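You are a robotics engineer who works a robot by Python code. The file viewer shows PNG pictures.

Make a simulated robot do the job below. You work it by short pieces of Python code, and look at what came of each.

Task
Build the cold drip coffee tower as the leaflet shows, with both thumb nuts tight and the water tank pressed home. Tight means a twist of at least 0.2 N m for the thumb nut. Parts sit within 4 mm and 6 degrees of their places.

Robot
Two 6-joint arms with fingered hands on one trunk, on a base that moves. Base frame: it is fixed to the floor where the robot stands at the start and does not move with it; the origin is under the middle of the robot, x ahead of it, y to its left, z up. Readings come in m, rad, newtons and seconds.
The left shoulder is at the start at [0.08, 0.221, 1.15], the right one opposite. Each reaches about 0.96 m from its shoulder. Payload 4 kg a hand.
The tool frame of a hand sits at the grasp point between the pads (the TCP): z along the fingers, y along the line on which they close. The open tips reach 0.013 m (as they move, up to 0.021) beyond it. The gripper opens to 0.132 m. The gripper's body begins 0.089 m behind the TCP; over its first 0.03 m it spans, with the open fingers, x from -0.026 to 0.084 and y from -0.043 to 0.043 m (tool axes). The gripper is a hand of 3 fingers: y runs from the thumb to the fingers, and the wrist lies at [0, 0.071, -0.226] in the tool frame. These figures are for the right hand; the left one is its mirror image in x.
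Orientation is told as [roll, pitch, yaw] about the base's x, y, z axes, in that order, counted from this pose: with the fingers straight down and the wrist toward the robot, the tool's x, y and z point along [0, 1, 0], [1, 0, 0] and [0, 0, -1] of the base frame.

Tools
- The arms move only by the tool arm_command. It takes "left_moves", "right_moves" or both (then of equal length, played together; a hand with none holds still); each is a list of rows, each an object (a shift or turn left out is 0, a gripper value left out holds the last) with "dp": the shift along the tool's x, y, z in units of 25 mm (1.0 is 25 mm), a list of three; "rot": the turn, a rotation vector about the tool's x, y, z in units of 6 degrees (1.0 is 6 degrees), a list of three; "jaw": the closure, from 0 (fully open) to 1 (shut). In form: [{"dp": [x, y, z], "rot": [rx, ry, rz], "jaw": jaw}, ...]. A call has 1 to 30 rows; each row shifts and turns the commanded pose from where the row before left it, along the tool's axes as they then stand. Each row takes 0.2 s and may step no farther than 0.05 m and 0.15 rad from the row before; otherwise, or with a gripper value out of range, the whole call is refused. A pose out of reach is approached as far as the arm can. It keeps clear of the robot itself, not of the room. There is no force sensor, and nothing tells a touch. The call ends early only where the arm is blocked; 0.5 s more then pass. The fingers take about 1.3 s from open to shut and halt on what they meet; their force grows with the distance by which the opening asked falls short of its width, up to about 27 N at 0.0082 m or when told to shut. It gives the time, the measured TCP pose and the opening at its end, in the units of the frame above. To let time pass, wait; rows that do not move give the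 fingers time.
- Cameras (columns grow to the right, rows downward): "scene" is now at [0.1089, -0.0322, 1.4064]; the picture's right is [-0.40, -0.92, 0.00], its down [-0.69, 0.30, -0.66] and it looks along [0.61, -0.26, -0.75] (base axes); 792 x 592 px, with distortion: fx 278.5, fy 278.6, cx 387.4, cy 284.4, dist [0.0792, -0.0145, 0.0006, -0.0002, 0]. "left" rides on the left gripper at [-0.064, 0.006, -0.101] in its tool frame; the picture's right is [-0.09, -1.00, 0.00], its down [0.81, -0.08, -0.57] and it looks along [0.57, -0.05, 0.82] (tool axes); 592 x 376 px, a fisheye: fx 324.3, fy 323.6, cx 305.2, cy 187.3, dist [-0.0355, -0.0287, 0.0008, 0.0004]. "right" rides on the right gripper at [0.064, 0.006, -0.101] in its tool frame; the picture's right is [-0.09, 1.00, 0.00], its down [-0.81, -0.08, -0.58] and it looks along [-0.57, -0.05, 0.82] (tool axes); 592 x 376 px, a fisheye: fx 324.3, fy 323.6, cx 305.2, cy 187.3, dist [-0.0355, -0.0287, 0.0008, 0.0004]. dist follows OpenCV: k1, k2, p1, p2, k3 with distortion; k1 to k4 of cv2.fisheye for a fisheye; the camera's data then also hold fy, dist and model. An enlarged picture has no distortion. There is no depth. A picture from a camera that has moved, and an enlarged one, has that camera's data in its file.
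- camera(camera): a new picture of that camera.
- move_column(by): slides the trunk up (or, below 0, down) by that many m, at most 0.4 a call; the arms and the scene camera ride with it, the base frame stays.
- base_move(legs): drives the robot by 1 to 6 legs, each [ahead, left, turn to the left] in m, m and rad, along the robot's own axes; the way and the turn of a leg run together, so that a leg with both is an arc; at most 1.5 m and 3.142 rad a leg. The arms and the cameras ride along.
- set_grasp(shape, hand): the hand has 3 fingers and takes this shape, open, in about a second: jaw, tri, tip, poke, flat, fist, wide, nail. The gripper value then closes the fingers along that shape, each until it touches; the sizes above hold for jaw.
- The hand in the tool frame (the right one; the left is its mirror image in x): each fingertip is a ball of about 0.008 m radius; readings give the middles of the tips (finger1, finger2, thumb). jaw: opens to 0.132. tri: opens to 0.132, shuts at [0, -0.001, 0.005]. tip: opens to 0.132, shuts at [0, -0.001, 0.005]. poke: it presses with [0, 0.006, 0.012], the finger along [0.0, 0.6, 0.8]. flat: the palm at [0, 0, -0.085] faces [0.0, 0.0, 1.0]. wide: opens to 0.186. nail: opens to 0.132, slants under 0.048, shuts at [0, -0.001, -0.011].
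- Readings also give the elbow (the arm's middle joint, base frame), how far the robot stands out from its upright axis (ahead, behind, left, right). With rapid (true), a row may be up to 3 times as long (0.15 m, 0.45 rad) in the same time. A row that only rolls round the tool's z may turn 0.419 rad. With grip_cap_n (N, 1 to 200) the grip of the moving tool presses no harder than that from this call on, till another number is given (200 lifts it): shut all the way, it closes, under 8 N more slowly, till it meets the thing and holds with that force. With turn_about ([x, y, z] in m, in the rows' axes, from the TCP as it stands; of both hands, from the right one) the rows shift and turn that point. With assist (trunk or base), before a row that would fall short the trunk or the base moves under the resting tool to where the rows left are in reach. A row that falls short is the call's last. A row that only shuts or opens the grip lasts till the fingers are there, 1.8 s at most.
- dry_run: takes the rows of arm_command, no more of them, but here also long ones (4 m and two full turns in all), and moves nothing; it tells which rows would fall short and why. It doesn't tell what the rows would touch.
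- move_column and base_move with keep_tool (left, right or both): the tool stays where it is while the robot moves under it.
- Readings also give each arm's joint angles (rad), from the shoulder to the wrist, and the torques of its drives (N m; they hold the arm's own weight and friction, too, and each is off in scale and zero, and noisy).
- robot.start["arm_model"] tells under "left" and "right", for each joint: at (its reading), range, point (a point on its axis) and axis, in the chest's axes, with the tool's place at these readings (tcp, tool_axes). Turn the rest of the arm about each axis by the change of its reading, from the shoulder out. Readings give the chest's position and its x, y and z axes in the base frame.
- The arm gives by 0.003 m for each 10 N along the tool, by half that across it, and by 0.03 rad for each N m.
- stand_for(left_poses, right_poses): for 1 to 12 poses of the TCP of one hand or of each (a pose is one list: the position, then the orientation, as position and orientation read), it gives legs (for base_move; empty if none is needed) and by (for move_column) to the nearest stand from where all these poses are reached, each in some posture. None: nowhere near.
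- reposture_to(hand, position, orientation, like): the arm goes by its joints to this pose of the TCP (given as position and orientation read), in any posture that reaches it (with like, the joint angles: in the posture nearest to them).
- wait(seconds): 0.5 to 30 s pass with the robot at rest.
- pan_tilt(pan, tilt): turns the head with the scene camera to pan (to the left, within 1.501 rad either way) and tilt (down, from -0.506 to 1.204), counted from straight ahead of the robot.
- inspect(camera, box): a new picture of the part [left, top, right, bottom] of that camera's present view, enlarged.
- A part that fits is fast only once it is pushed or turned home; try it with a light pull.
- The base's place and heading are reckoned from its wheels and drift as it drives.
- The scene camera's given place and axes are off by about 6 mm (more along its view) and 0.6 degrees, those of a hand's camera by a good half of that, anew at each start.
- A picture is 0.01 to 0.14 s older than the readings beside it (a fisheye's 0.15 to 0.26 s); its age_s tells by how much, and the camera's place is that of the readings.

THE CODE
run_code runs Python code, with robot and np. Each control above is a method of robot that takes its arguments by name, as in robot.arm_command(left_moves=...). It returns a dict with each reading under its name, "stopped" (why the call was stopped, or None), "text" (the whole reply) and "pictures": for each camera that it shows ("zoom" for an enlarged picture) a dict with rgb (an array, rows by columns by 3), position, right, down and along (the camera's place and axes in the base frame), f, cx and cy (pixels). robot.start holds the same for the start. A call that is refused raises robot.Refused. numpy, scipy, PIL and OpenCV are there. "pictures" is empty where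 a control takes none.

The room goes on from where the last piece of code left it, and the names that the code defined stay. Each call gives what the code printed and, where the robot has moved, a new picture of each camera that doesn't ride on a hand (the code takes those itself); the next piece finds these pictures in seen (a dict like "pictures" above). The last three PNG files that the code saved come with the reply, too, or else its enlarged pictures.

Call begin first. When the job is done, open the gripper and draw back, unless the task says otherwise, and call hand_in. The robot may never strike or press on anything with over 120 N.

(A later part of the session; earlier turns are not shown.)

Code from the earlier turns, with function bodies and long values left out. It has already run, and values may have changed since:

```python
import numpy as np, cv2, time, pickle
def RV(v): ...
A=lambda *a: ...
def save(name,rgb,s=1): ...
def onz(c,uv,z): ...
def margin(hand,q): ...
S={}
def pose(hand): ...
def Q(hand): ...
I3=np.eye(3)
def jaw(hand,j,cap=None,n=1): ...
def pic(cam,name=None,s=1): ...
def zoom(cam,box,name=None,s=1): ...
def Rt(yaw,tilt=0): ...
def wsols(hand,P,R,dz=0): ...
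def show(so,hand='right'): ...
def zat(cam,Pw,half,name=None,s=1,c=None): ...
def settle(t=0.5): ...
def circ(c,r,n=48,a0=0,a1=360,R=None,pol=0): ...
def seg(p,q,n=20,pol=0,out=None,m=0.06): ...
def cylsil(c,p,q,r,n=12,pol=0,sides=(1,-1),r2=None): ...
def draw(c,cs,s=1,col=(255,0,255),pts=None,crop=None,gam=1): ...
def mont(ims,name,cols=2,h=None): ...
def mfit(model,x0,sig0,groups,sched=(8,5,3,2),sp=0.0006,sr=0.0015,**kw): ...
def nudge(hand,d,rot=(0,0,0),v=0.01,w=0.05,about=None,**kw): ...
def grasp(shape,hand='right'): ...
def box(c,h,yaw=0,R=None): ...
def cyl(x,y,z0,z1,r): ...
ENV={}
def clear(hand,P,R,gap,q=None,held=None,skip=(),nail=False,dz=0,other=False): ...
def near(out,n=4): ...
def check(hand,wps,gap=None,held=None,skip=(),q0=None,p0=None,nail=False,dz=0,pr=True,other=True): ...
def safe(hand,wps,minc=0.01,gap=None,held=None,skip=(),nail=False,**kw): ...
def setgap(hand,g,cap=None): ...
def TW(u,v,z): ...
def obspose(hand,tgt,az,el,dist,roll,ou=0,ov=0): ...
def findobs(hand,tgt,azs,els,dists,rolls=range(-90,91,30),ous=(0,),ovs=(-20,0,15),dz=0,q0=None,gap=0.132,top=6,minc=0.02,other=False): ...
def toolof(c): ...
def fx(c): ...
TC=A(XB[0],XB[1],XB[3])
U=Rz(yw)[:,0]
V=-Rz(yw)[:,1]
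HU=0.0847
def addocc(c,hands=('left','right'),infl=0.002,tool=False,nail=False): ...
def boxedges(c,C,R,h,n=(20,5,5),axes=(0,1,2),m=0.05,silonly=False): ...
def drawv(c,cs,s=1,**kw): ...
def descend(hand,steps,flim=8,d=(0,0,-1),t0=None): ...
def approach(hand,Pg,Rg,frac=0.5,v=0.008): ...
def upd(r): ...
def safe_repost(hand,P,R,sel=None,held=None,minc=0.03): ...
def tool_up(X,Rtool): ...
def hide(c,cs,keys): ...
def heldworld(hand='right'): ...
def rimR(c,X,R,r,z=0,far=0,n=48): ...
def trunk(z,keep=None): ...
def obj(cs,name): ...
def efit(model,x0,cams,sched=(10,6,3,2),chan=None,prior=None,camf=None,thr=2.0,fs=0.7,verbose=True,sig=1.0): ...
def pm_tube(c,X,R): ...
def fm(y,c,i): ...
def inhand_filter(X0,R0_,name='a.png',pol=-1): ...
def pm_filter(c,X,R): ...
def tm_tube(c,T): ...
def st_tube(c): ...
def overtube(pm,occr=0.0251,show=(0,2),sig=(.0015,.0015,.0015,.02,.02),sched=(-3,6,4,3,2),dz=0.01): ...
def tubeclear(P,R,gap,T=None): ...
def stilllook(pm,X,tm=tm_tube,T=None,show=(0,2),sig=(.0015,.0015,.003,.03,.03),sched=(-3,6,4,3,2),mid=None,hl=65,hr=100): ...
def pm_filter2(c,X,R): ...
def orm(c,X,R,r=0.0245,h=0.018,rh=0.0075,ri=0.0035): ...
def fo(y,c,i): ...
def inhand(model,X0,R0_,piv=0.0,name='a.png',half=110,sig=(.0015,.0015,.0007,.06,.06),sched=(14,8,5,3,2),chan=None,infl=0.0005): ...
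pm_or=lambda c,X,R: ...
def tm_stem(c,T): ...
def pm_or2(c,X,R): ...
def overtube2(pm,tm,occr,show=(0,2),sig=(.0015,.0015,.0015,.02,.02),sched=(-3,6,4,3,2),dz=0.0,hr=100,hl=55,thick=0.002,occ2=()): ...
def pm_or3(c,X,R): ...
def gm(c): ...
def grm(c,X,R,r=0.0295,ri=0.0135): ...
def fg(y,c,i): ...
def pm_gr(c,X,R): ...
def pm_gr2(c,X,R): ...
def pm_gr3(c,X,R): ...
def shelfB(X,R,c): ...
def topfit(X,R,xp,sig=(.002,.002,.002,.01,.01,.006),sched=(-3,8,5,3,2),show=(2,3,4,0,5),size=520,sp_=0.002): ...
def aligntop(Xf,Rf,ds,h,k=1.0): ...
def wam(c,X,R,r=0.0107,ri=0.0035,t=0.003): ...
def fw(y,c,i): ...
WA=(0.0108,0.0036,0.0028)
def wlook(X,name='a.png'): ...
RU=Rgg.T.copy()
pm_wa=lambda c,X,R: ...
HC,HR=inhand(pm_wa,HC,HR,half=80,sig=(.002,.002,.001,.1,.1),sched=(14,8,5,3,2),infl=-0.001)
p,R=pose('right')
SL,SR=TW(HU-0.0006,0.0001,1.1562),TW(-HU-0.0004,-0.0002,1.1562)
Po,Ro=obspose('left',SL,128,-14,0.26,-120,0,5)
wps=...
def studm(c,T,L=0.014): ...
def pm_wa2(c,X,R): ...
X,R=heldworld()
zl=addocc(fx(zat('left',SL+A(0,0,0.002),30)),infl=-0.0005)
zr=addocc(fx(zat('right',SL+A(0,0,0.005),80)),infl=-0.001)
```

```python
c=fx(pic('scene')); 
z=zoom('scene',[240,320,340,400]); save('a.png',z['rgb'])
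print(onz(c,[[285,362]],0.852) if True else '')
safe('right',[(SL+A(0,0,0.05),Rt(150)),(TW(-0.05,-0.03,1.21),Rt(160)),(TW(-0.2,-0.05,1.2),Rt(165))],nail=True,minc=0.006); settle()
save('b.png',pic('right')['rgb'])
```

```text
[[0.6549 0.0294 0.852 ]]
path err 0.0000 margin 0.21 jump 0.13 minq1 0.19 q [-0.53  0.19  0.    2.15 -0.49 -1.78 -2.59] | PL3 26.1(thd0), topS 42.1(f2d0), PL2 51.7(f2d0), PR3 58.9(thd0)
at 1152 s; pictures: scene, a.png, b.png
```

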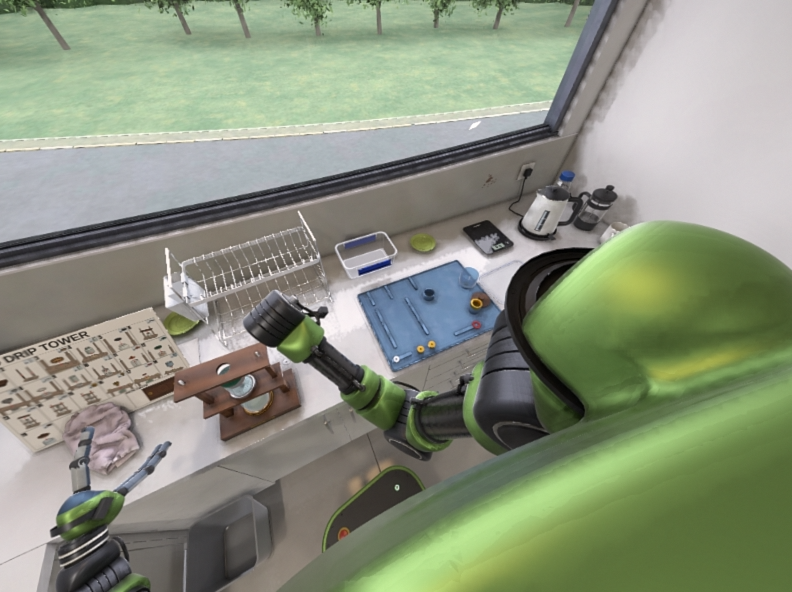

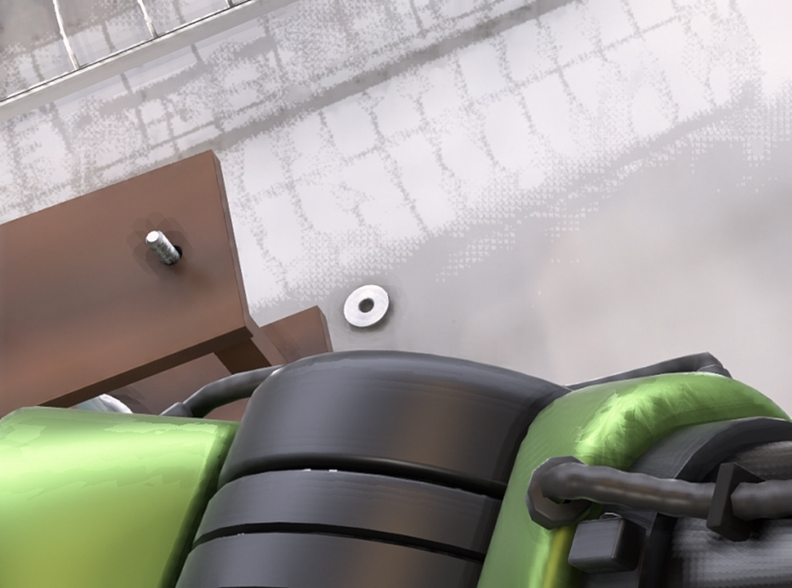

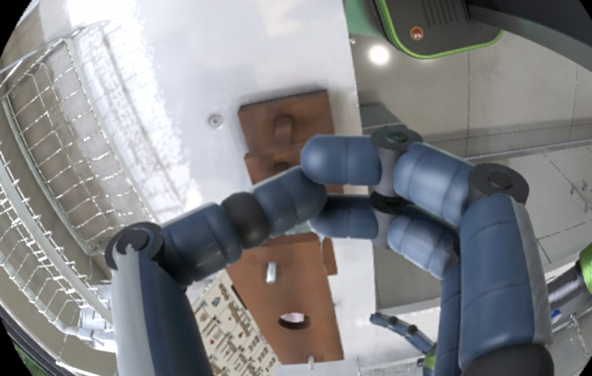

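```python
zr=fx(zat('right',A(0.655,0.03,0.853),45)); zs=fx(zat('scene',A(0.655,0.03,0.853),30))
Xw=onz(zs,[[zs['rgb'].shape[1]/2,zs['rgb'].shape[0]/2]],0.8538)[0]
mont([draw(zr,[circ(A(0.655,0.03,0.8538),0.0108)]),draw(zs,[circ(A(0.655,0.03,0.8538),0.0108)])],'a.png',2,500)
Pg=A(0.655,0.03,0.851)
for dz in (-0.12,):
  for yaw in range(-180,180,15):
    Rg=Rt(yaw); so=[q for q in wsols('right',Pg,Rg,dz) if q[5]<0]
    if so: print(yaw,so[0].round(2),'%.2f'%margin('right',so[0]),near(clear('right',Pg,Rg,0.034,so[0],skip=('counter',),nail=True,dz=dz),3))
```

```text
-180 [-0.46  0.54  0.    0.92 -0.39 -0.85 -2.51] 0.49 PR2 -13.4(wrist), base -11.6(f2m), topS 2.5(wrist)
-165 [-0.43  0.52  0.    0.95 -0.16 -0.79 -2.9 ] 0.10 base -11.6(f2m), PR2 1.3(wrist), topS 6.5(wrist)
-150 [-0.39  0.51  0.    0.96  0.11 -0.78  2.97] 0.04 base -6.5(f2m0), topS 15.6(wrist), midS 17.9(wrist)
-135 [-0.36  0.53  0.    0.93  0.36 -0.84  2.57] 0.43 base 5.1(f2m0), midS 25.1(wrist), topS 27.6(wrist)
-120 [-0.33  0.57  0.    0.86  0.54 -0.94  2.22] 0.78 base 15.5(f2d), midS 28.1(block), topS 40.6(wrist)
-105 [-0.31  0.64  0.    0.75  0.66 -1.06  1.91] 0.71 base 23.3(f2d0), midS 25.8(block), topS 50.2(fore)
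-90 [-0.3   0.73  0.    0.57  0.73 -1.17  1.63] 0.53 midS 26.2(block), base 26.4(thm), topS 51.5(fore)
135 [-0.52  0.76  0.    0.53 -0.73 -1.19 -1.58] 0.50 PR2 -46.1(fore), topS -18.9(fore), base -11.6(f1m)
150 [-0.51  0.65  0.    0.72 -0.68 -1.08 -1.87] 0.69 PR2 -31.8(fore), base -11.6(f1m), topS -6.5(fore)
165 [-0.49  0.58  0.    0.84 -0.57 -0.96 -2.17] 0.81 PR2 -18.2(wrist), base -11.6(f1m), topS 0.3(fore)
at 1155 s; pictures: a.png
```

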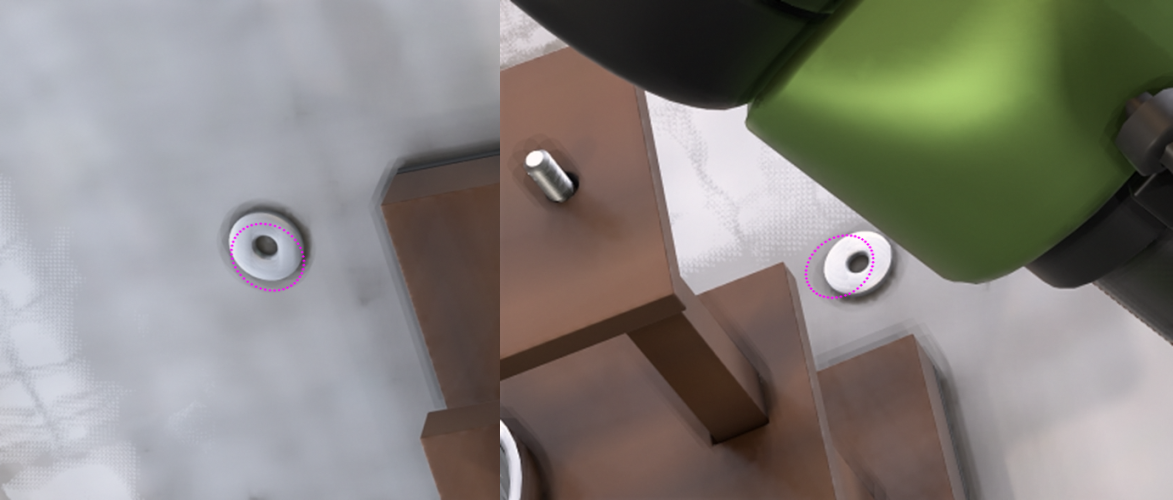

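```python
setgap('right',0.028)
safe('right',[(A(0.52,-0.33,1.15),Rt(140))],minc=0.02,nail=True)
safe_repost('right',A(0.50,-0.42,1.15),Rt(-165),sel=lambda q:q[5]<0 and q[6]>0); print(Q('right'))
p,R=pose('left'); safe('left',[(p+A(-0.02,0.05,0.0),R)],minc=0.03)
trunk(1.42,'left'); settle(); print(pose('right')[0],Q('left'))
safe('right',[(A(0.53,-0.37,0.94),Rt(-110))],minc=0.02,nail=True); settle()
c=fx(zoom('right',[100,0,476,376])); save('a.png',cv2.resize(np.asarray(c['rgb']),None,fx=1.6,fy=1.6)); rc1=c; print(c['rgb'].shape)
```

```text
path err 0.0000 margin 0.24 jump 0.05 minq1 0.10 q [ 0.17  0.13  0.    2.06 -0.33 -1.56 -2.71] | topS 113.4(f2d0), PR3 133.6(f2d0), PR2 139.3(f2d0), tube 206.1(f2d0)
joint path | rack 148.5(f2d0), nut1 271.2(f2d0), nut2 273.7(f2d0), rimL 277.0(f1d0)
[ 0.564  0.18   0.     1.995  0.487 -1.641  2.492]
path err 0.0000 margin 0.61 jump 0.05 minq1 -0.13 q [ 0.9  -0.08  0.    1.41  2.21 -1.25  1.63] | midS 96.4(f1d0), topS 111.2(f1d0), PL2 113.6(f1d0), PL1 125.8(f1d0)
[ 0.5002 -0.4201  0.9962] [ 0.909 -0.136  0.     1.915  2.025 -1.021  2.054]
path err 0.0000 margin 0.07 jump 0.05 minq1 0.19 q [ 0.48  0.29  0.    1.67  0.75 -1.94  1.74] | rimL 89.1(thd), tray 89.5(f1d0), counter 92.0(f1d0), nut1 109.2(f2m0)
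(592, 592, 3)
at 1175 s; pictures: scene, a.png
```

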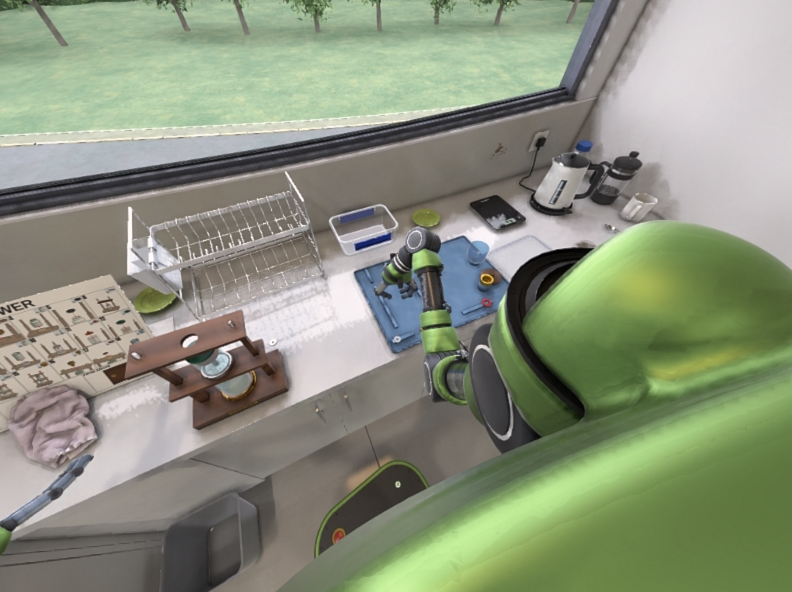

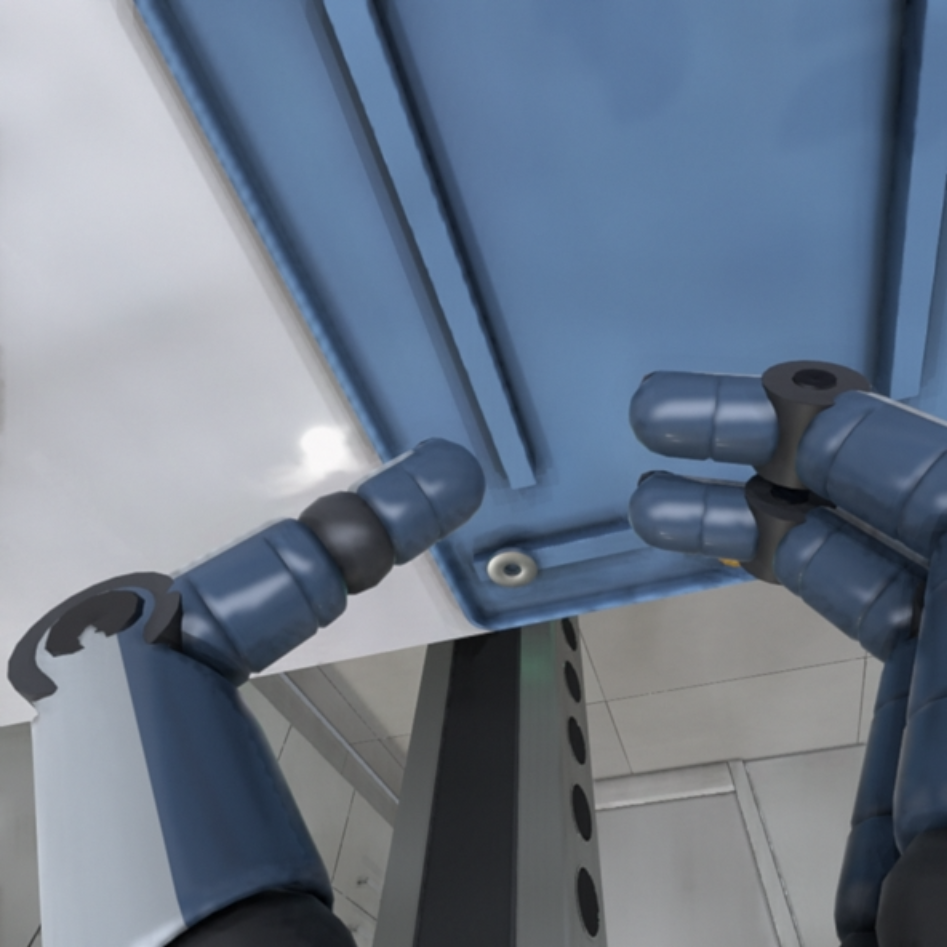

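```python
pts=onz(rc1,np.array([[510,488],[536,484],[325,5],[372,5]])/1.6,0.8626); print(pts,[((p-TC)@U,(p-TC)@V) for p in pts])
safe('right',[(A(0.53,-0.29,0.93),Rt(-125))],minc=0.02,nail=True); settle()
rc2=fx(zoom('right',[100,0,476,376]))
ur=np.mean([(p-TC)@U for p in pts]); vr=(pts[0]-TC)@V
def railm(y,c,i):
    C=TW(y[0],y[3]+0.06,(y[2]+0.8535)/2); R=np.c_[V,U,[0,0,1]]
    cs=boxedges(c,C,R,(0.06,y[1]/2,(y[2]-0.8535)/2),(40,5,2),axes=(0,))
    e=seg(TW(y[0]-y[1]/2,y[3],y[2]),TW(y[0]+y[1]/2,y[3],y[2]),6,0,-V,0.2)
    return cs+[e]
yr,cf,dv=mfit(railm,A(ur,0.01,0.8626,vr),(.002,.002,.002,.002),[[addocc(rc1,('right',))],[addocc(rc2,('right',))]],(6,4,3,2),thr=1.0); print(yr,dv*1000)
mont([drawv(c,railm(yr,c,0)) for c in cf],'a.png',2,750)
```

```text
[[ 0.4723 -0.3286  0.8626]
 [ 0.4696 -0.3387  0.8626]
 [ 0.6219 -0.3544  0.8626]
 [ 0.6171 -0.3647  0.8626]] [(np.float64(-0.4806456990345496), np.float64(-0.011189342691313709)), (np.float64(-0.4910187591997517), np.float64(-0.012171153302658779)), (np.float64(-0.4813045347493696), np.float64(0.1406277155452645)), (np.float64(-0.4921916701155812), np.float64(0.1375441390162529))]
path err 0.0000 margin 0.12 jump 0.07 minq1 0.16 q [ 0.31  0.16  0.    1.82  0.66 -1.69  2.06] | rimL 71.0(f2d0), tray 79.5(f1d0), counter 82.0(f1d0), washA 91.2(f2m0)
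fit: inliers ['125/126 0.29', '112/112 0.24']
[-0.4859  0.0102  0.8558 -0.0155] [[ 0.2101 -1.0656 -0.4501 -1.4079 -0.4524  0.1146]
 [ 0.1626  0.9667 -0.1837  1.1358 -0.2181 -0.1041]]
at 1176 s; pictures: scene, a.png
```

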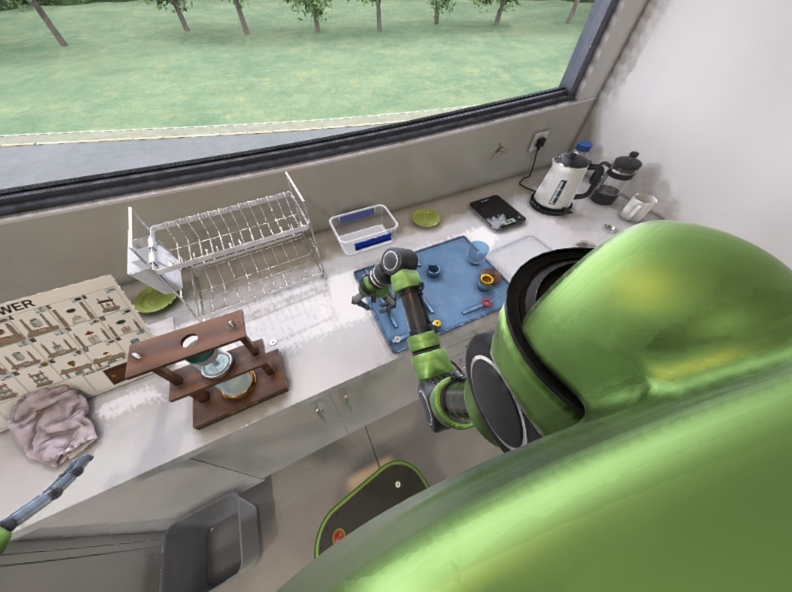

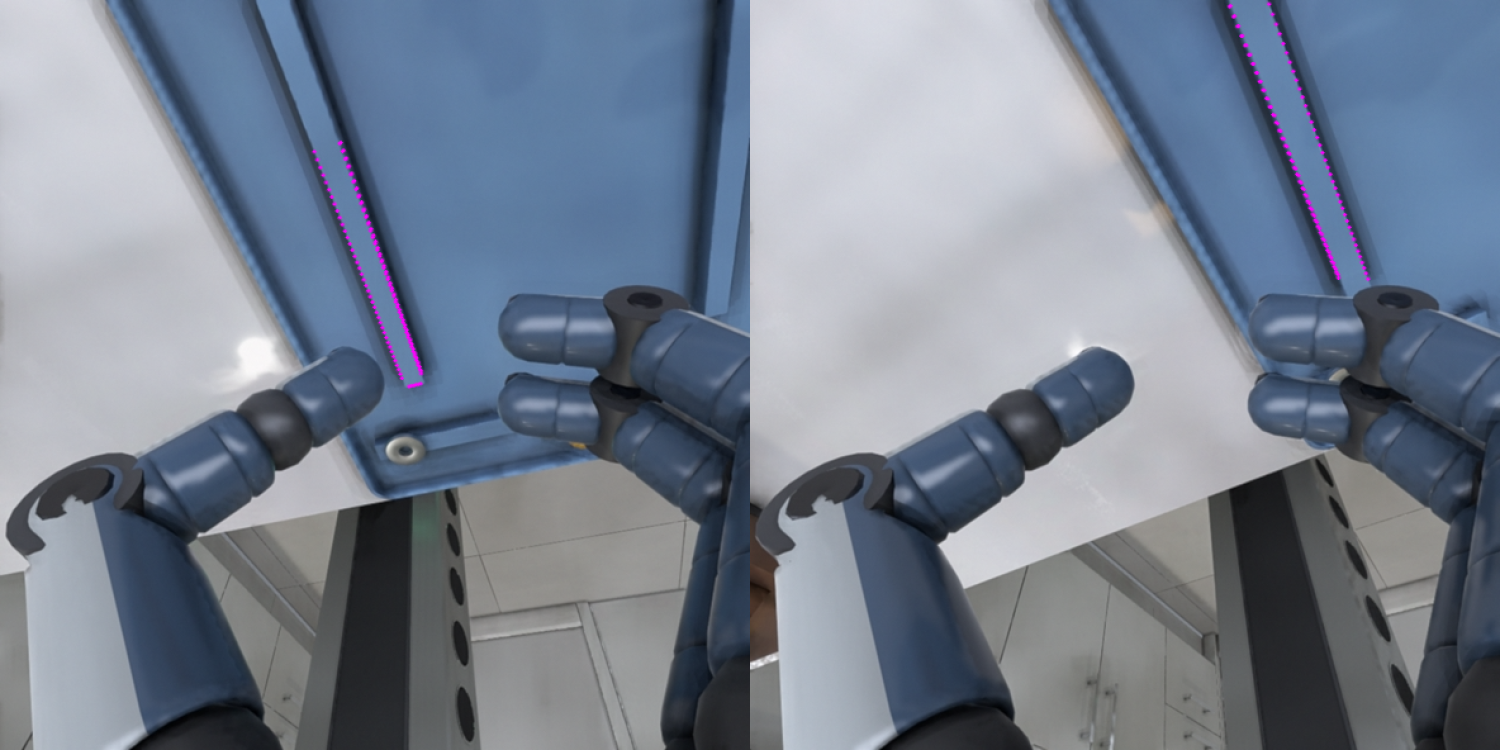

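```python
def railm(y,c,i):
    return [seg(TW(y[0]+s*y[1]/2,y[3],y[2]),TW(y[0]+s*y[1]/2,y[3]+0.12,y[2]),40,-1,U*s) for s in(1,-1)]+[seg(TW(y[0]-y[1]/2,y[3],y[2]),TW(y[0]+y[1]/2,y[3],y[2]),6,-1,-V,0.2)]
yr,cf,dv=mfit(railm,A(ur,0.01,0.8626,vr),(.002,.002,.002,.002),[[addocc(rc1,('right',))],[addocc(rc2,('right',))]],(6,4,3,2),thr=1.0); print(yr,dv*1000)
mont([drawv(c,railm(yr,c,0)+[seg(TW(yr[0]+yr[1]/2,yr[3],0.8535),TW(yr[0]+yr[1]/2,yr[3]+0.12,0.8535),20)]) for c in cf],'a.png',2,750)
print(ENV['rimL'][1],(ENV['rimL'][1]-TC)@U)
```

```text
fit: inliers ['86/86 0.08', '73/73 0.08']
[-0.486   0.0099  0.8627 -0.0116] [[ 0.0463  0.0342 -0.0229  0.0328 -0.0395 -0.1663]
 [-0.0105 -0.0622  0.0138 -0.0644  0.0278  0.0953]]
[ 0.5838 -0.3144  0.856 ] -0.4481168204324286
at 1176 s; pictures: a.png
```

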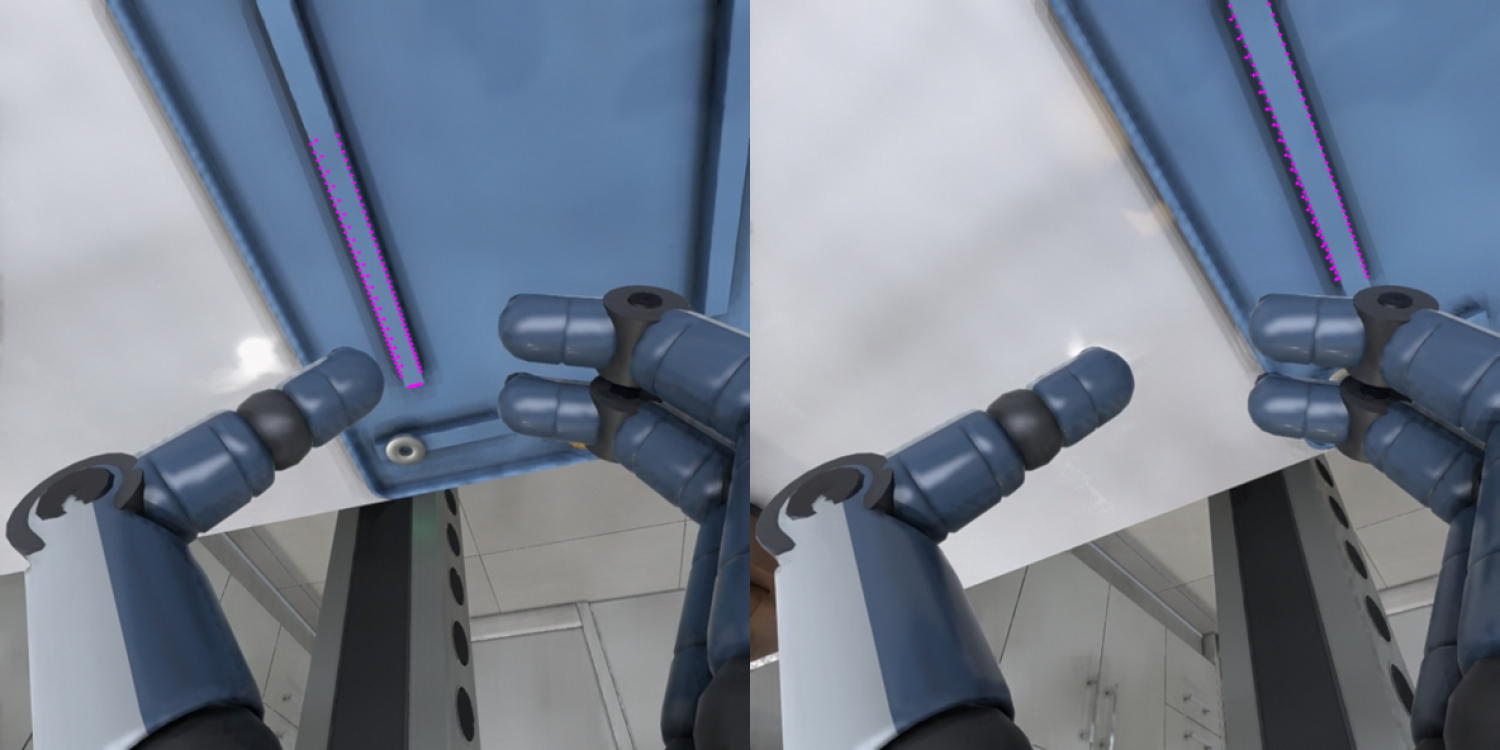

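```python
UR,ZR=yr[0],yr[2]
ENV['rail1']=box(TW(UR,0.08,0.858),(0.005,0.092,0.0047),R=np.c_[U,-V,[0,0,1]]*[1,1,1])
Xw=A(0.656,0.026,0.8538); Rg=Rt(-105)@RV([-0.02,0,0])
Pg=A(Xw[0],Xw[1],0.851)+np.r_[Rg[:2,1],0]*0.001
safe('right',[(A(0.62,-0.15,0.92),Rt(-110)),(Pg+A(0.005,-0.04,0.04),Rg),(Pg+A(0,0,0.028),Rg)],minc=0.012,nail=True,v=0.02); settle()
z1=addocc(fx(zat('right',Xw,80)),('right',),infl=0.0005)
y=efit(lambda y,c,i:obj(wam(c,A(y[0],y[1],Xw[2]),I3,*WA),'p'),Xw[:2],[z1],(-6,10,6,4,3,2),prior=(.004,.004)); Xw=A(y[0],y[1],Xw[2]); print(Xw)
save('a.png',drawv(z1,wam(z1,Xw,I3,*WA)))
Pg=A(Xw[0],Xw[1],0.851)+np.r_[Rg[:2,1],0]*0.001
XRL=TW(UR,0.06,ZR+0.0028)
s=check('right',[(Pg,Rg),(Pg+A(0,0,0.02),Rg),(Pg+A(0,-0.1,0.025),Rg),(XRL+A(0,0,0.012),Rt(-110))],nail=True,skip=('counter',))
```

```text
path err 0.0000 margin 0.33 jump 0.07 minq1 0.18 q [-0.31  0.6   0.    1.    0.59 -1.24  2.06] | midS 26.5(block), base 27.2(f2d0), counter 30.6(thd0), topS 43.9(wrist)
fit: inliers ['30/47 0.64']
[0.6556 0.027  0.8538]
path err 0.0000 margin 0.24 jump 0.08 minq1 0.25 q [ 0.42  0.25  0.    1.52  0.71 -1.77  1.66] | rail1 17.7(f2d0), rimL 18.3(f2d0), base 24.6(f2d0), midS 25.9(block)
at 1182 s; pictures: scene, a.png
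```

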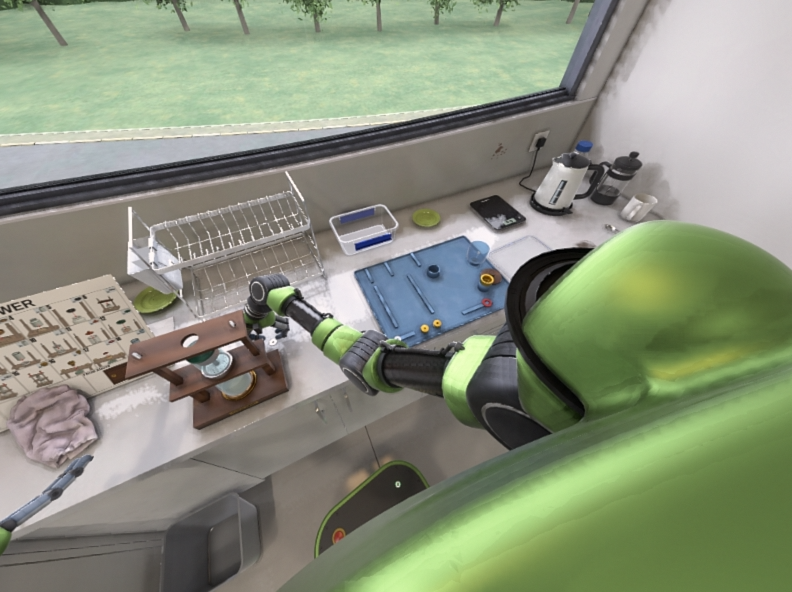

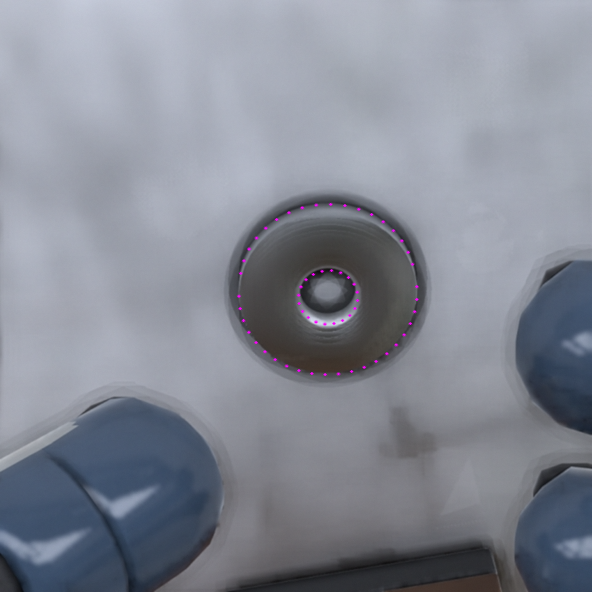

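```python
approach('right',Pg+A(0,0,0.0045),Rg)
Xw=wlook(Xw,'b.png')
tot,F=descend('right',[0.002,0.0015,0.001,0.001,0.001,0.001,0.001],flim=1.8)
Xw=wlook(Xw,'b.png')
jaw('right',1.0,4); print(S['right_finger_gap'],S['right_fingertips'])
pg,Rgg=toolof(pic('right')); X0=Rgg.T@(Xw-pg); RU=Rgg.T.copy()
nudge('right',[0,0,0.02],v=0.008); print(S['right_finger_gap'],S['right_fingertips'])
save('a.png',draw(fx(zat('right',pose('right')[0],80)),[]))
```

```text
left to go [-1.  -0.5  0. ] [0.18 0.43 0.28]
fit: inliers ['34/46 0.38']
washer in tool [ 0.5 -0.9  1.7] tcp [0.6563 0.0265 0.8555] [[0.0127, 0.0221, -0.011], [-0.0121, 0.0219, -0.0109], [0.0003, -0.0233, -0.0117]]
cmd 2.0 moved [-1.   0.3 -2.1] F [-0.1 -0.5 -0.5] gap 0.0274
cmd 3.5 moved [ 0.5  0.2 -4.5] F [-0.   0.2 -0.4] gap 0.0274
cmd 4.5 moved [-0.3  0.  -5.6] F [ 0.  -0.4  0.4] gap 0.0274
cmd 5.5 moved [ 0.3 -0.9 -6.1] F [ 0.  -0.4 -0.1] gap 0.0275
cmd 6.5 moved [ 0.3 -1.4 -6.3] F [-0.2  0.5  2.2] gap 0.0278
fit: inliers ['30/52 0.63']
washer in tool [ 1.  -1.9 -4.7] tcp [0.655  0.0255 0.8492] [[0.0127, 0.0221, -0.011], [-0.0121, 0.0219, -0.0109], [0.0003, -0.0233, -0.0117]]
0.0078 [[0.0113, 0.0131, -0.0099], [-0.0124, 0.0113, -0.0097], [0.0001, -0.0125, -0.0124]]
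0.0083 [[0.0119, 0.0136, -0.0117], [-0.0116, 0.0119, -0.0111], [0.0001, -0.0125, -0.0124]]
at 1193 s; pictures: scene, b.png, a.png
```

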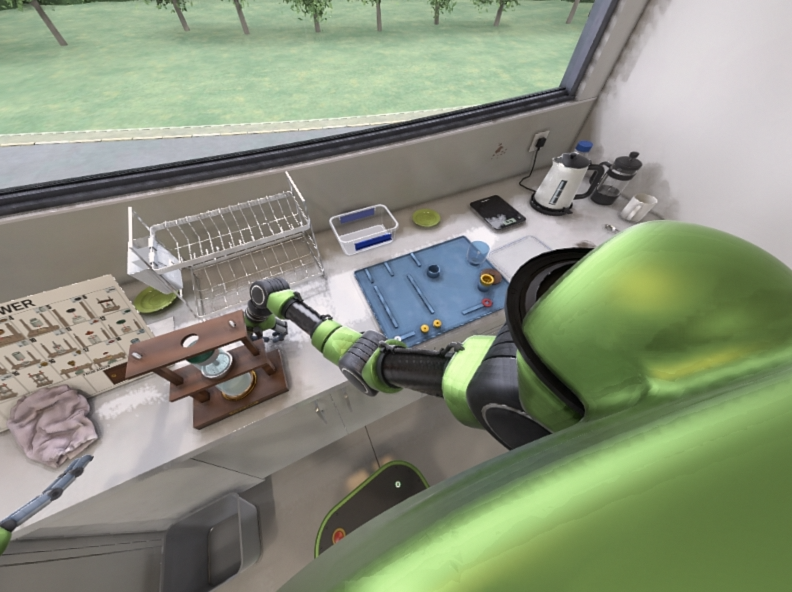

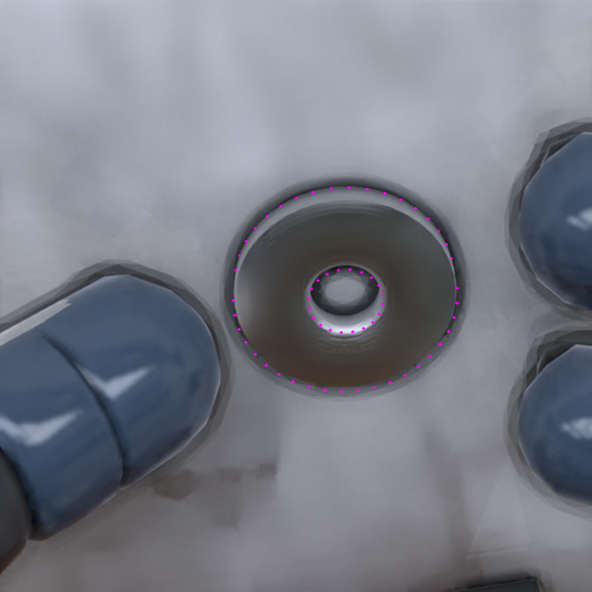

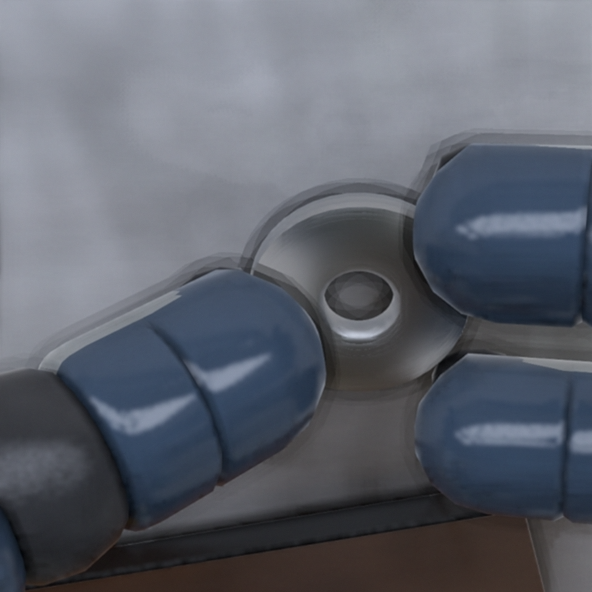

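```python
HC,HR=A(0.0005,-0.0005,-0.0042),RU
p,R=pose('right'); Rr_=Rt(-108)@RV([-0.02,0,0])
Pr=XRL-Rr_@HC
safe('right',[(p+A(0,-0.1,0.004),R),(A(0.58,-0.27,0.873),Rr_),(Pr+A(0,0,0.008),Rr_)],minc=0.005,nail=True,v=0.025,skip=('counter',),corr=0)
print(S['right_fingertips'])
z1=addocc(fx(zat('right',pose('right')[0],110)),('right',),infl=-0.0005)
X,_=heldworld()
y=efit(lambda y,c,i:obj(wam(c,A(y[0],y[1],X[2]),I3,*WA),'p'),X[:2],[z1],(-3,8,6,4,3,2),prior=(.002,.002)); X=A(y[0],y[1],X[2])
def rail2(u,c): return [seg(TW(u+s*0.005,0.0,ZR),TW(u+s*0.005,0.12,ZR),60,-1,U*s) for s in(1,-1)]
u_=efit(lambda y,c,i:hide(c,rail2(y[0],c),[cyl(X[0],X[1],X[2]-0.003,X[2],0.013)]),[UR],[z1],(10,6,4,3),prior=(.002,))[0]
print('washer-rail mm',((X-TC)@U-u_)*1000,X)
save('a.png',drawv(z1,wam(z1,X,I3,*WA)+rail2(u_,z1)))
```

```text
path err 0.0000 margin 0.24 jump 0.05 minq1 0.26 q [ 0.41  0.26  0.    1.5   0.69 -1.77  1.62] | rail1 10.6(f1d0), rimL 11.8(thd0), tray 18.6(thd0), midS 26.9(block)
[[0.0119, 0.0127, -0.0098], [-0.0116, 0.0119, -0.0111], [0.0001, -0.0125, -0.0124]]
fit: inliers ['19/42 1.14']
fit: inliers ['55/67 0.70']
washer-rail mm -2.102339302353873 [ 0.5441 -0.3498  0.8722]
at 1198 s; pictures: scene, a.png
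```

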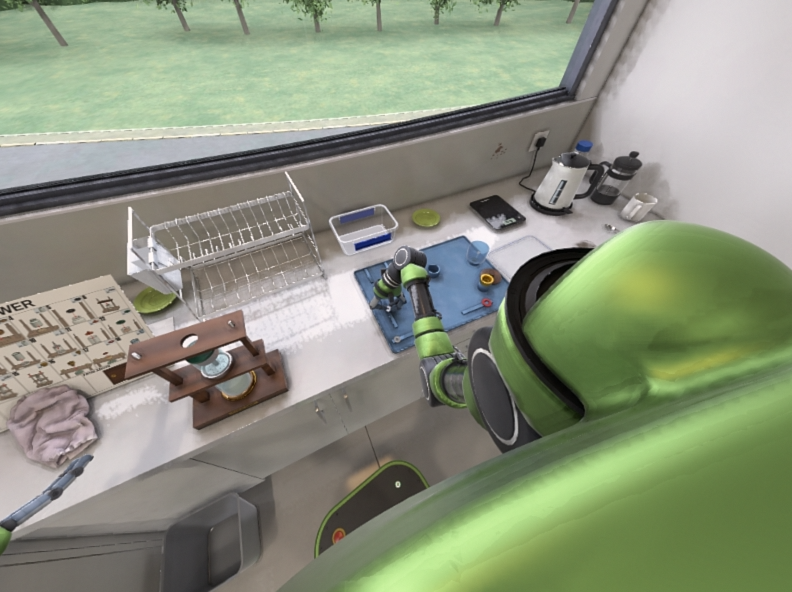

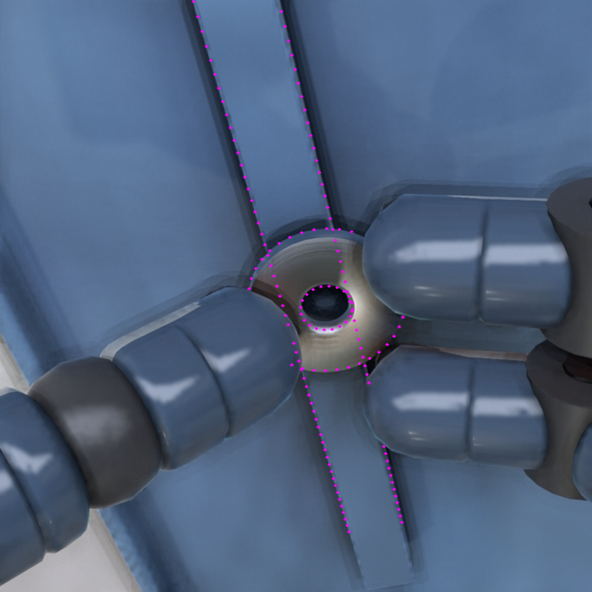

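```python
nudge('right',U*0.002+A(0,0,-0.004),v=0.003); nudge('right',[0,0,-0.0025],v=0.002)
setgap('right',0.024); nudge('right',[0,0,0.025],v=0.008); settle()
def onrail(X0,name='a.png',ur=None,half=110):
    ur=UR if ur is None else ur
    z1=addocc(fx(zat('right',X0,half)),('right',),infl=0.0005)
    y=efit(lambda y,c,i:obj(wam(c,A(y[0],y[1],X0[2]),I3,*WA),'p'),X0[:2],[z1],(-3,8,6,4,3,2),prior=(.002,.002)); X=A(y[0],y[1],X0[2])
    u_=efit(lambda y,c,i:hide(c,rail2(y[0],c),[cyl(X[0],X[1],X[2]-0.003,X[2],0.013)]),[ur],[z1],(10,6,4,3),prior=(.002,))[0]
    p,R=toolof(z1); print('washer-rail mm %.2f'%(((X-TC)@U-u_)*1000),X,'in tool',(R.T@(X-p)*1000).round(1))
    save(name,drawv(z1,wam(z1,X,I3,*WA)+rail2(u_,z1))); return X
XW1=onrail(A(*(X+U*0.002)[:2],ZR+0.0028))
```

```text
fit: inliers ['30/56 0.95']
fit: inliers ['86/86 0.41']
washer-rail mm 0.59 [ 0.5435 -0.3461  0.8655] in tool [-1.3 -0.5 22.2]
at 1202 s; pictures: scene, a.png
```

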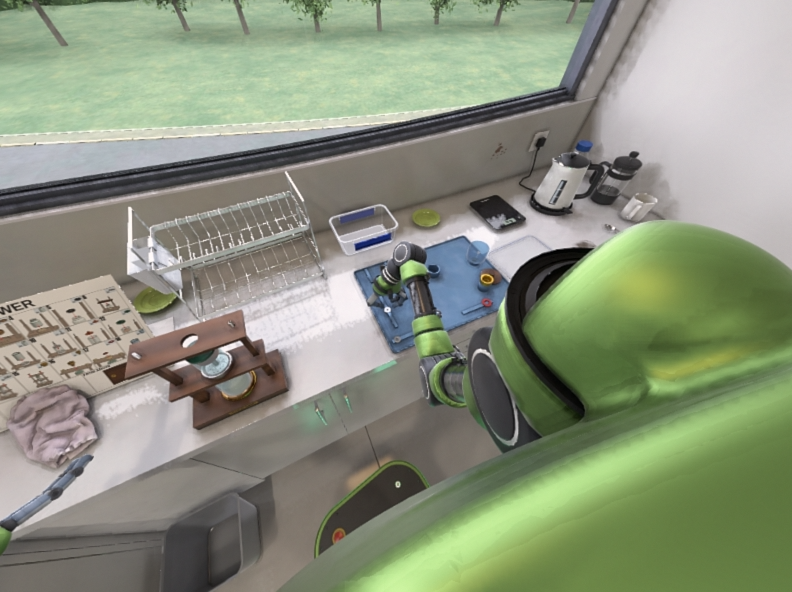

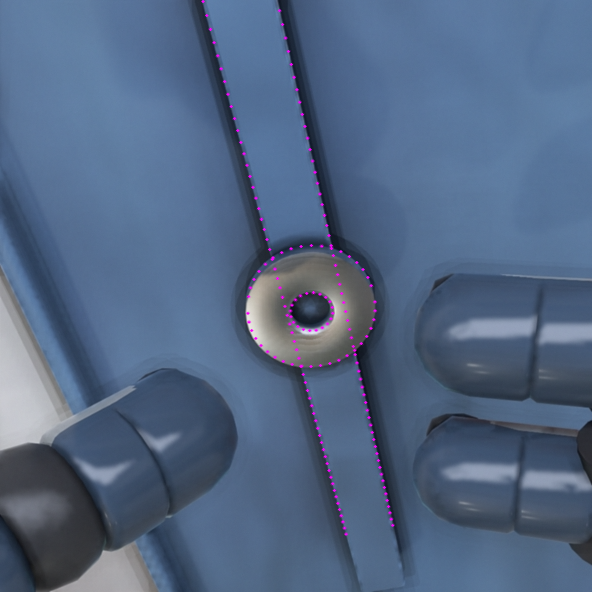

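```python
nudge('right',[0,0,0.03],v=0.015); grasp('jaw'); setgap('right',0.027)
Rg=Rt(-99.6)@RV([-0.035,0,0]); ey=np.r_[Rt(-99.6)[:2,1],0]
Pg=A(XW1[0],XW1[1],0.869)-ey*0.001
print(near(clear('right',Pg,Rg,0.027),5), show(wsols('right',Pg,Rg)))
safe('right',[(Pg+A(0,0,0.03),Rg)],minc=0.008); settle()
XW1=onrail(XW1,'b.png'); Pg=A(XW1[0],XW1[1],0.869)-ey*0.001
approach('right',Pg+A(0,0,0.004),Rg)
XW1=onrail(XW1,'b.png')
tot,F=descend('right',[0.002,0.001,0.001,0.001,0.001,0.001],flim=1.8)
XW1=onrail(XW1); print(S['right_fingertips'])
```

```text
tray 1.8(thd0), rimL 2.4(thd), counter 4.3(thd0), rail1 7.8(f2d0), washA 89.8(f2d0) [([0.39, 0.28, 0.0, 1.46, 0.67, -1.84, 1.51], 0.16), ([0.39, 0.28, 0.0, 1.46, -2.47, 1.84, -1.63], 0.16)]
path err 0.0000 margin 0.10 jump 0.05 minq1 0.29 q [ 0.39  0.29  0.    1.54  0.69 -1.91  1.56] | rimL 25.9(thd0), rail1 26.9(thd0), tray 31.8(thd0), counter 34.3(thd0)
fit: inliers ['45/56 0.46']
fit: inliers ['87/87 0.27']
washer-rail mm 0.63 [ 0.5435 -0.3466  0.8655] in tool [ 0.6  0.4 33.3]
left to go [-1.9 -0.2  0.1] [-0.08 -0.1  -0.38]
fit: inliers ['28/54 0.75']
fit: inliers ['76/79 0.23']
washer-rail mm 0.49 [ 0.5443 -0.3464  0.8655] in tool [-1.1  0.9  7.4]
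cmd 2.0 moved [-1.   1.5 -2.6] F [-0.  -0.5 -0.1] gap 0.0265
cmd 3.0 moved [-0.2  1.3 -3.5] F [ 0.  -0.2  0.2] gap 0.0265
cmd 4.0 moved [-2.4  0.3 -3.4] F [-1.1  0.1  1.6] gap 0.0267
cmd 5.0 moved [-2.3  1.  -3.7] F [-1.3  0.2  4. ] gap 0.0270
fit: inliers ['43/49 0.49']
fit: inliers ['77/78 0.39']
washer-rail mm 0.62 [ 0.5434 -0.3467  0.8655] in tool [-0.3  0.9  3.4]
[[0.0119, 0.0224, 0.0053], [-0.0121, 0.0203, 0.0053], [-0.0001, -0.0224, 0.0033]]
at 1215 s; pictures: scene, b.png, a.png
```

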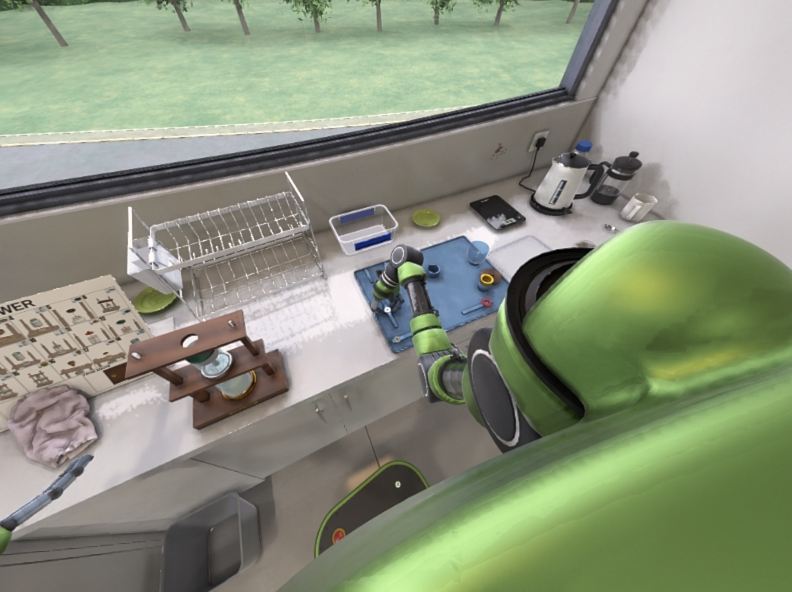

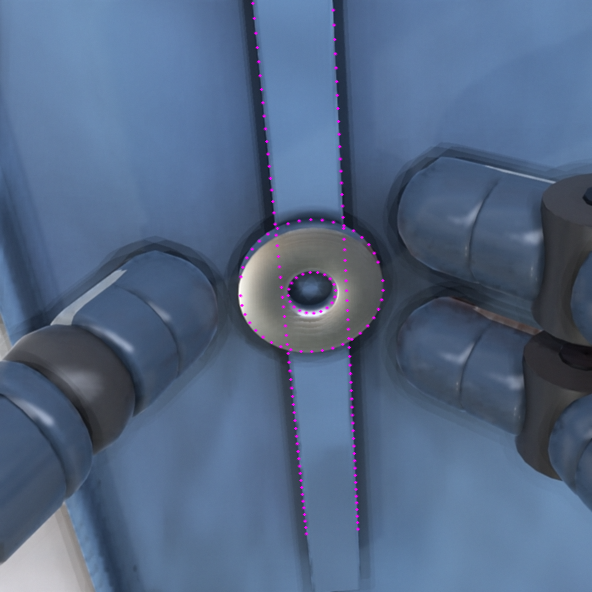

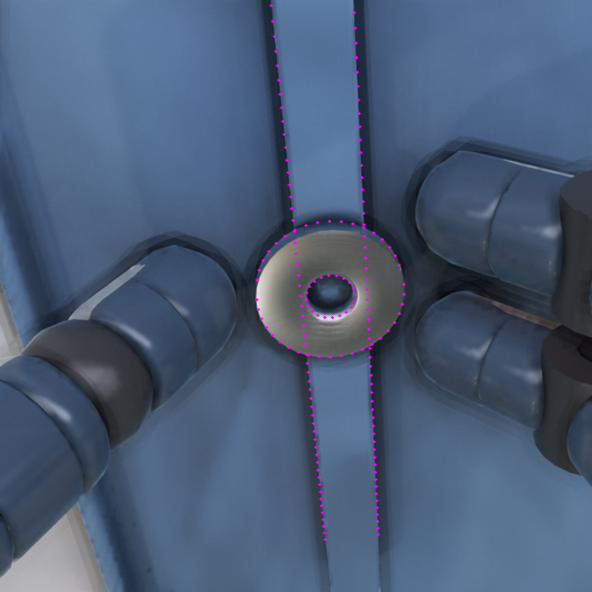

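```python
nudge('right',[0,0,0.001],v=0.002); settle()
jaw('right',1.0,5); settle(); print(S['right_finger_gap'],S['right_fingertips'])
pg,Rgg=toolof(pic('right')); X0=Rgg.T@(XW1-pg); RU=Rgg.T.copy()
nudge('right',[0,0,0.012],v=0.003); settle(); print(S['right_finger_gap'],S['right_fingertips'])
def pm_wa3(c,X,R): return obj(wam(c,X,R,*WA)+[rimR(c,X,R,WA[0],0,far=-1,n=40),rimR(c,X,R,WA[1],-WA[2],far=1,n=20)],'p')
HC,HR=inhand(pm_wa3,X0,RU,half=80,sig=(.002,.002,.0007,.1,.1),sched=(-3,8,5,3,2),infl=-0.001,name=None)
ims=[draw(fx(zat('right',pose('right')[0],80)),[])]
for k in range(5):
    nudge('right',V*0.02,v=0.01); nudge('right',-V*0.02,v=0.01); upd(robot.wait(seconds=2))
    HC,HR=inhand(pm_wa3,HC,HR,half=80,sig=(.002,.002,.0007,.1,.1),sched=(8,5,3,2),infl=-0.001,name='b.png'); print(S['right_finger_gap'],S['right_fingertips'])
ims.append(draw(fx(zat('right',pose('right')[0],80)),[])); mont(ims,'a.png',2,600)
```

```text
0.0134 [[0.0121, 0.0144, 0.005], [-0.0118, 0.0141, 0.005], [0.0004, -0.0148, 0.004]]
0.0111 [[0.0119, 0.0126, 0.0053], [-0.0116, 0.0118, 0.0053], [-0.0001, -0.0128, 0.0033]]
fit: inliers ['38/51 0.52']
in tool [-0.9906  0.7224  3.1496] pivot [-0.9906  0.7224  3.1496] lean deg [-0.74 -2.68]
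fit: inliers ['39/56 0.56']
in tool [-1.0257  0.7493  2.7566] pivot [-1.0257  0.7493  2.7566] lean deg [-0.8  -3.07]
0.0111 [[0.0119, 0.0126, 0.0053], [-0.0116, 0.0118, 0.0053], [0.0005, -0.0144, 0.0031]]
fit: inliers ['41/60 0.48']
in tool [-0.7063  0.0986  2.4472] pivot [-0.7063  0.0986  2.4472] lean deg [-4.68 -0.78]
0.0116 [[0.0116, 0.012, 0.0047], [-0.0118, 0.0102, 0.0043], [0.0003, -0.0142, 0.0034]]
fit: inliers ['41/58 0.55']
in tool [-1.0228 -0.261   2.2498] pivot [-1.0228 -0.261   2.2498] lean deg [-1.72  0.92]
0.012 [[0.0114, 0.0118, 0.0041], [-0.0118, 0.0102, 0.0043], [0.0003, -0.0142, 0.0034]]
fit: inliers ['38/54 0.44']
in tool [-0.8725  0.2897  2.1379] pivot [-0.8725  0.2897  2.1379] lean deg [ 2.03 -0.57]
0.011 [[0.012, 0.0126, 0.0041], [-0.0115, 0.0123, 0.0047], [0.0003, -0.0142, 0.0034]]
fit: inliers ['40/54 0.38']
in tool [-0.7294  0.8477  1.9687] pivot [-0.7294  0.8477  1.9687] lean deg [-1.19 -1.96]
0.0128 [[0.011, 0.0136, 0.0039], [-0.0124, 0.0121, 0.004], [-0.0004, -0.013, 0.0027]]
at 1238 s; pictures: scene, b.png, a.png
```

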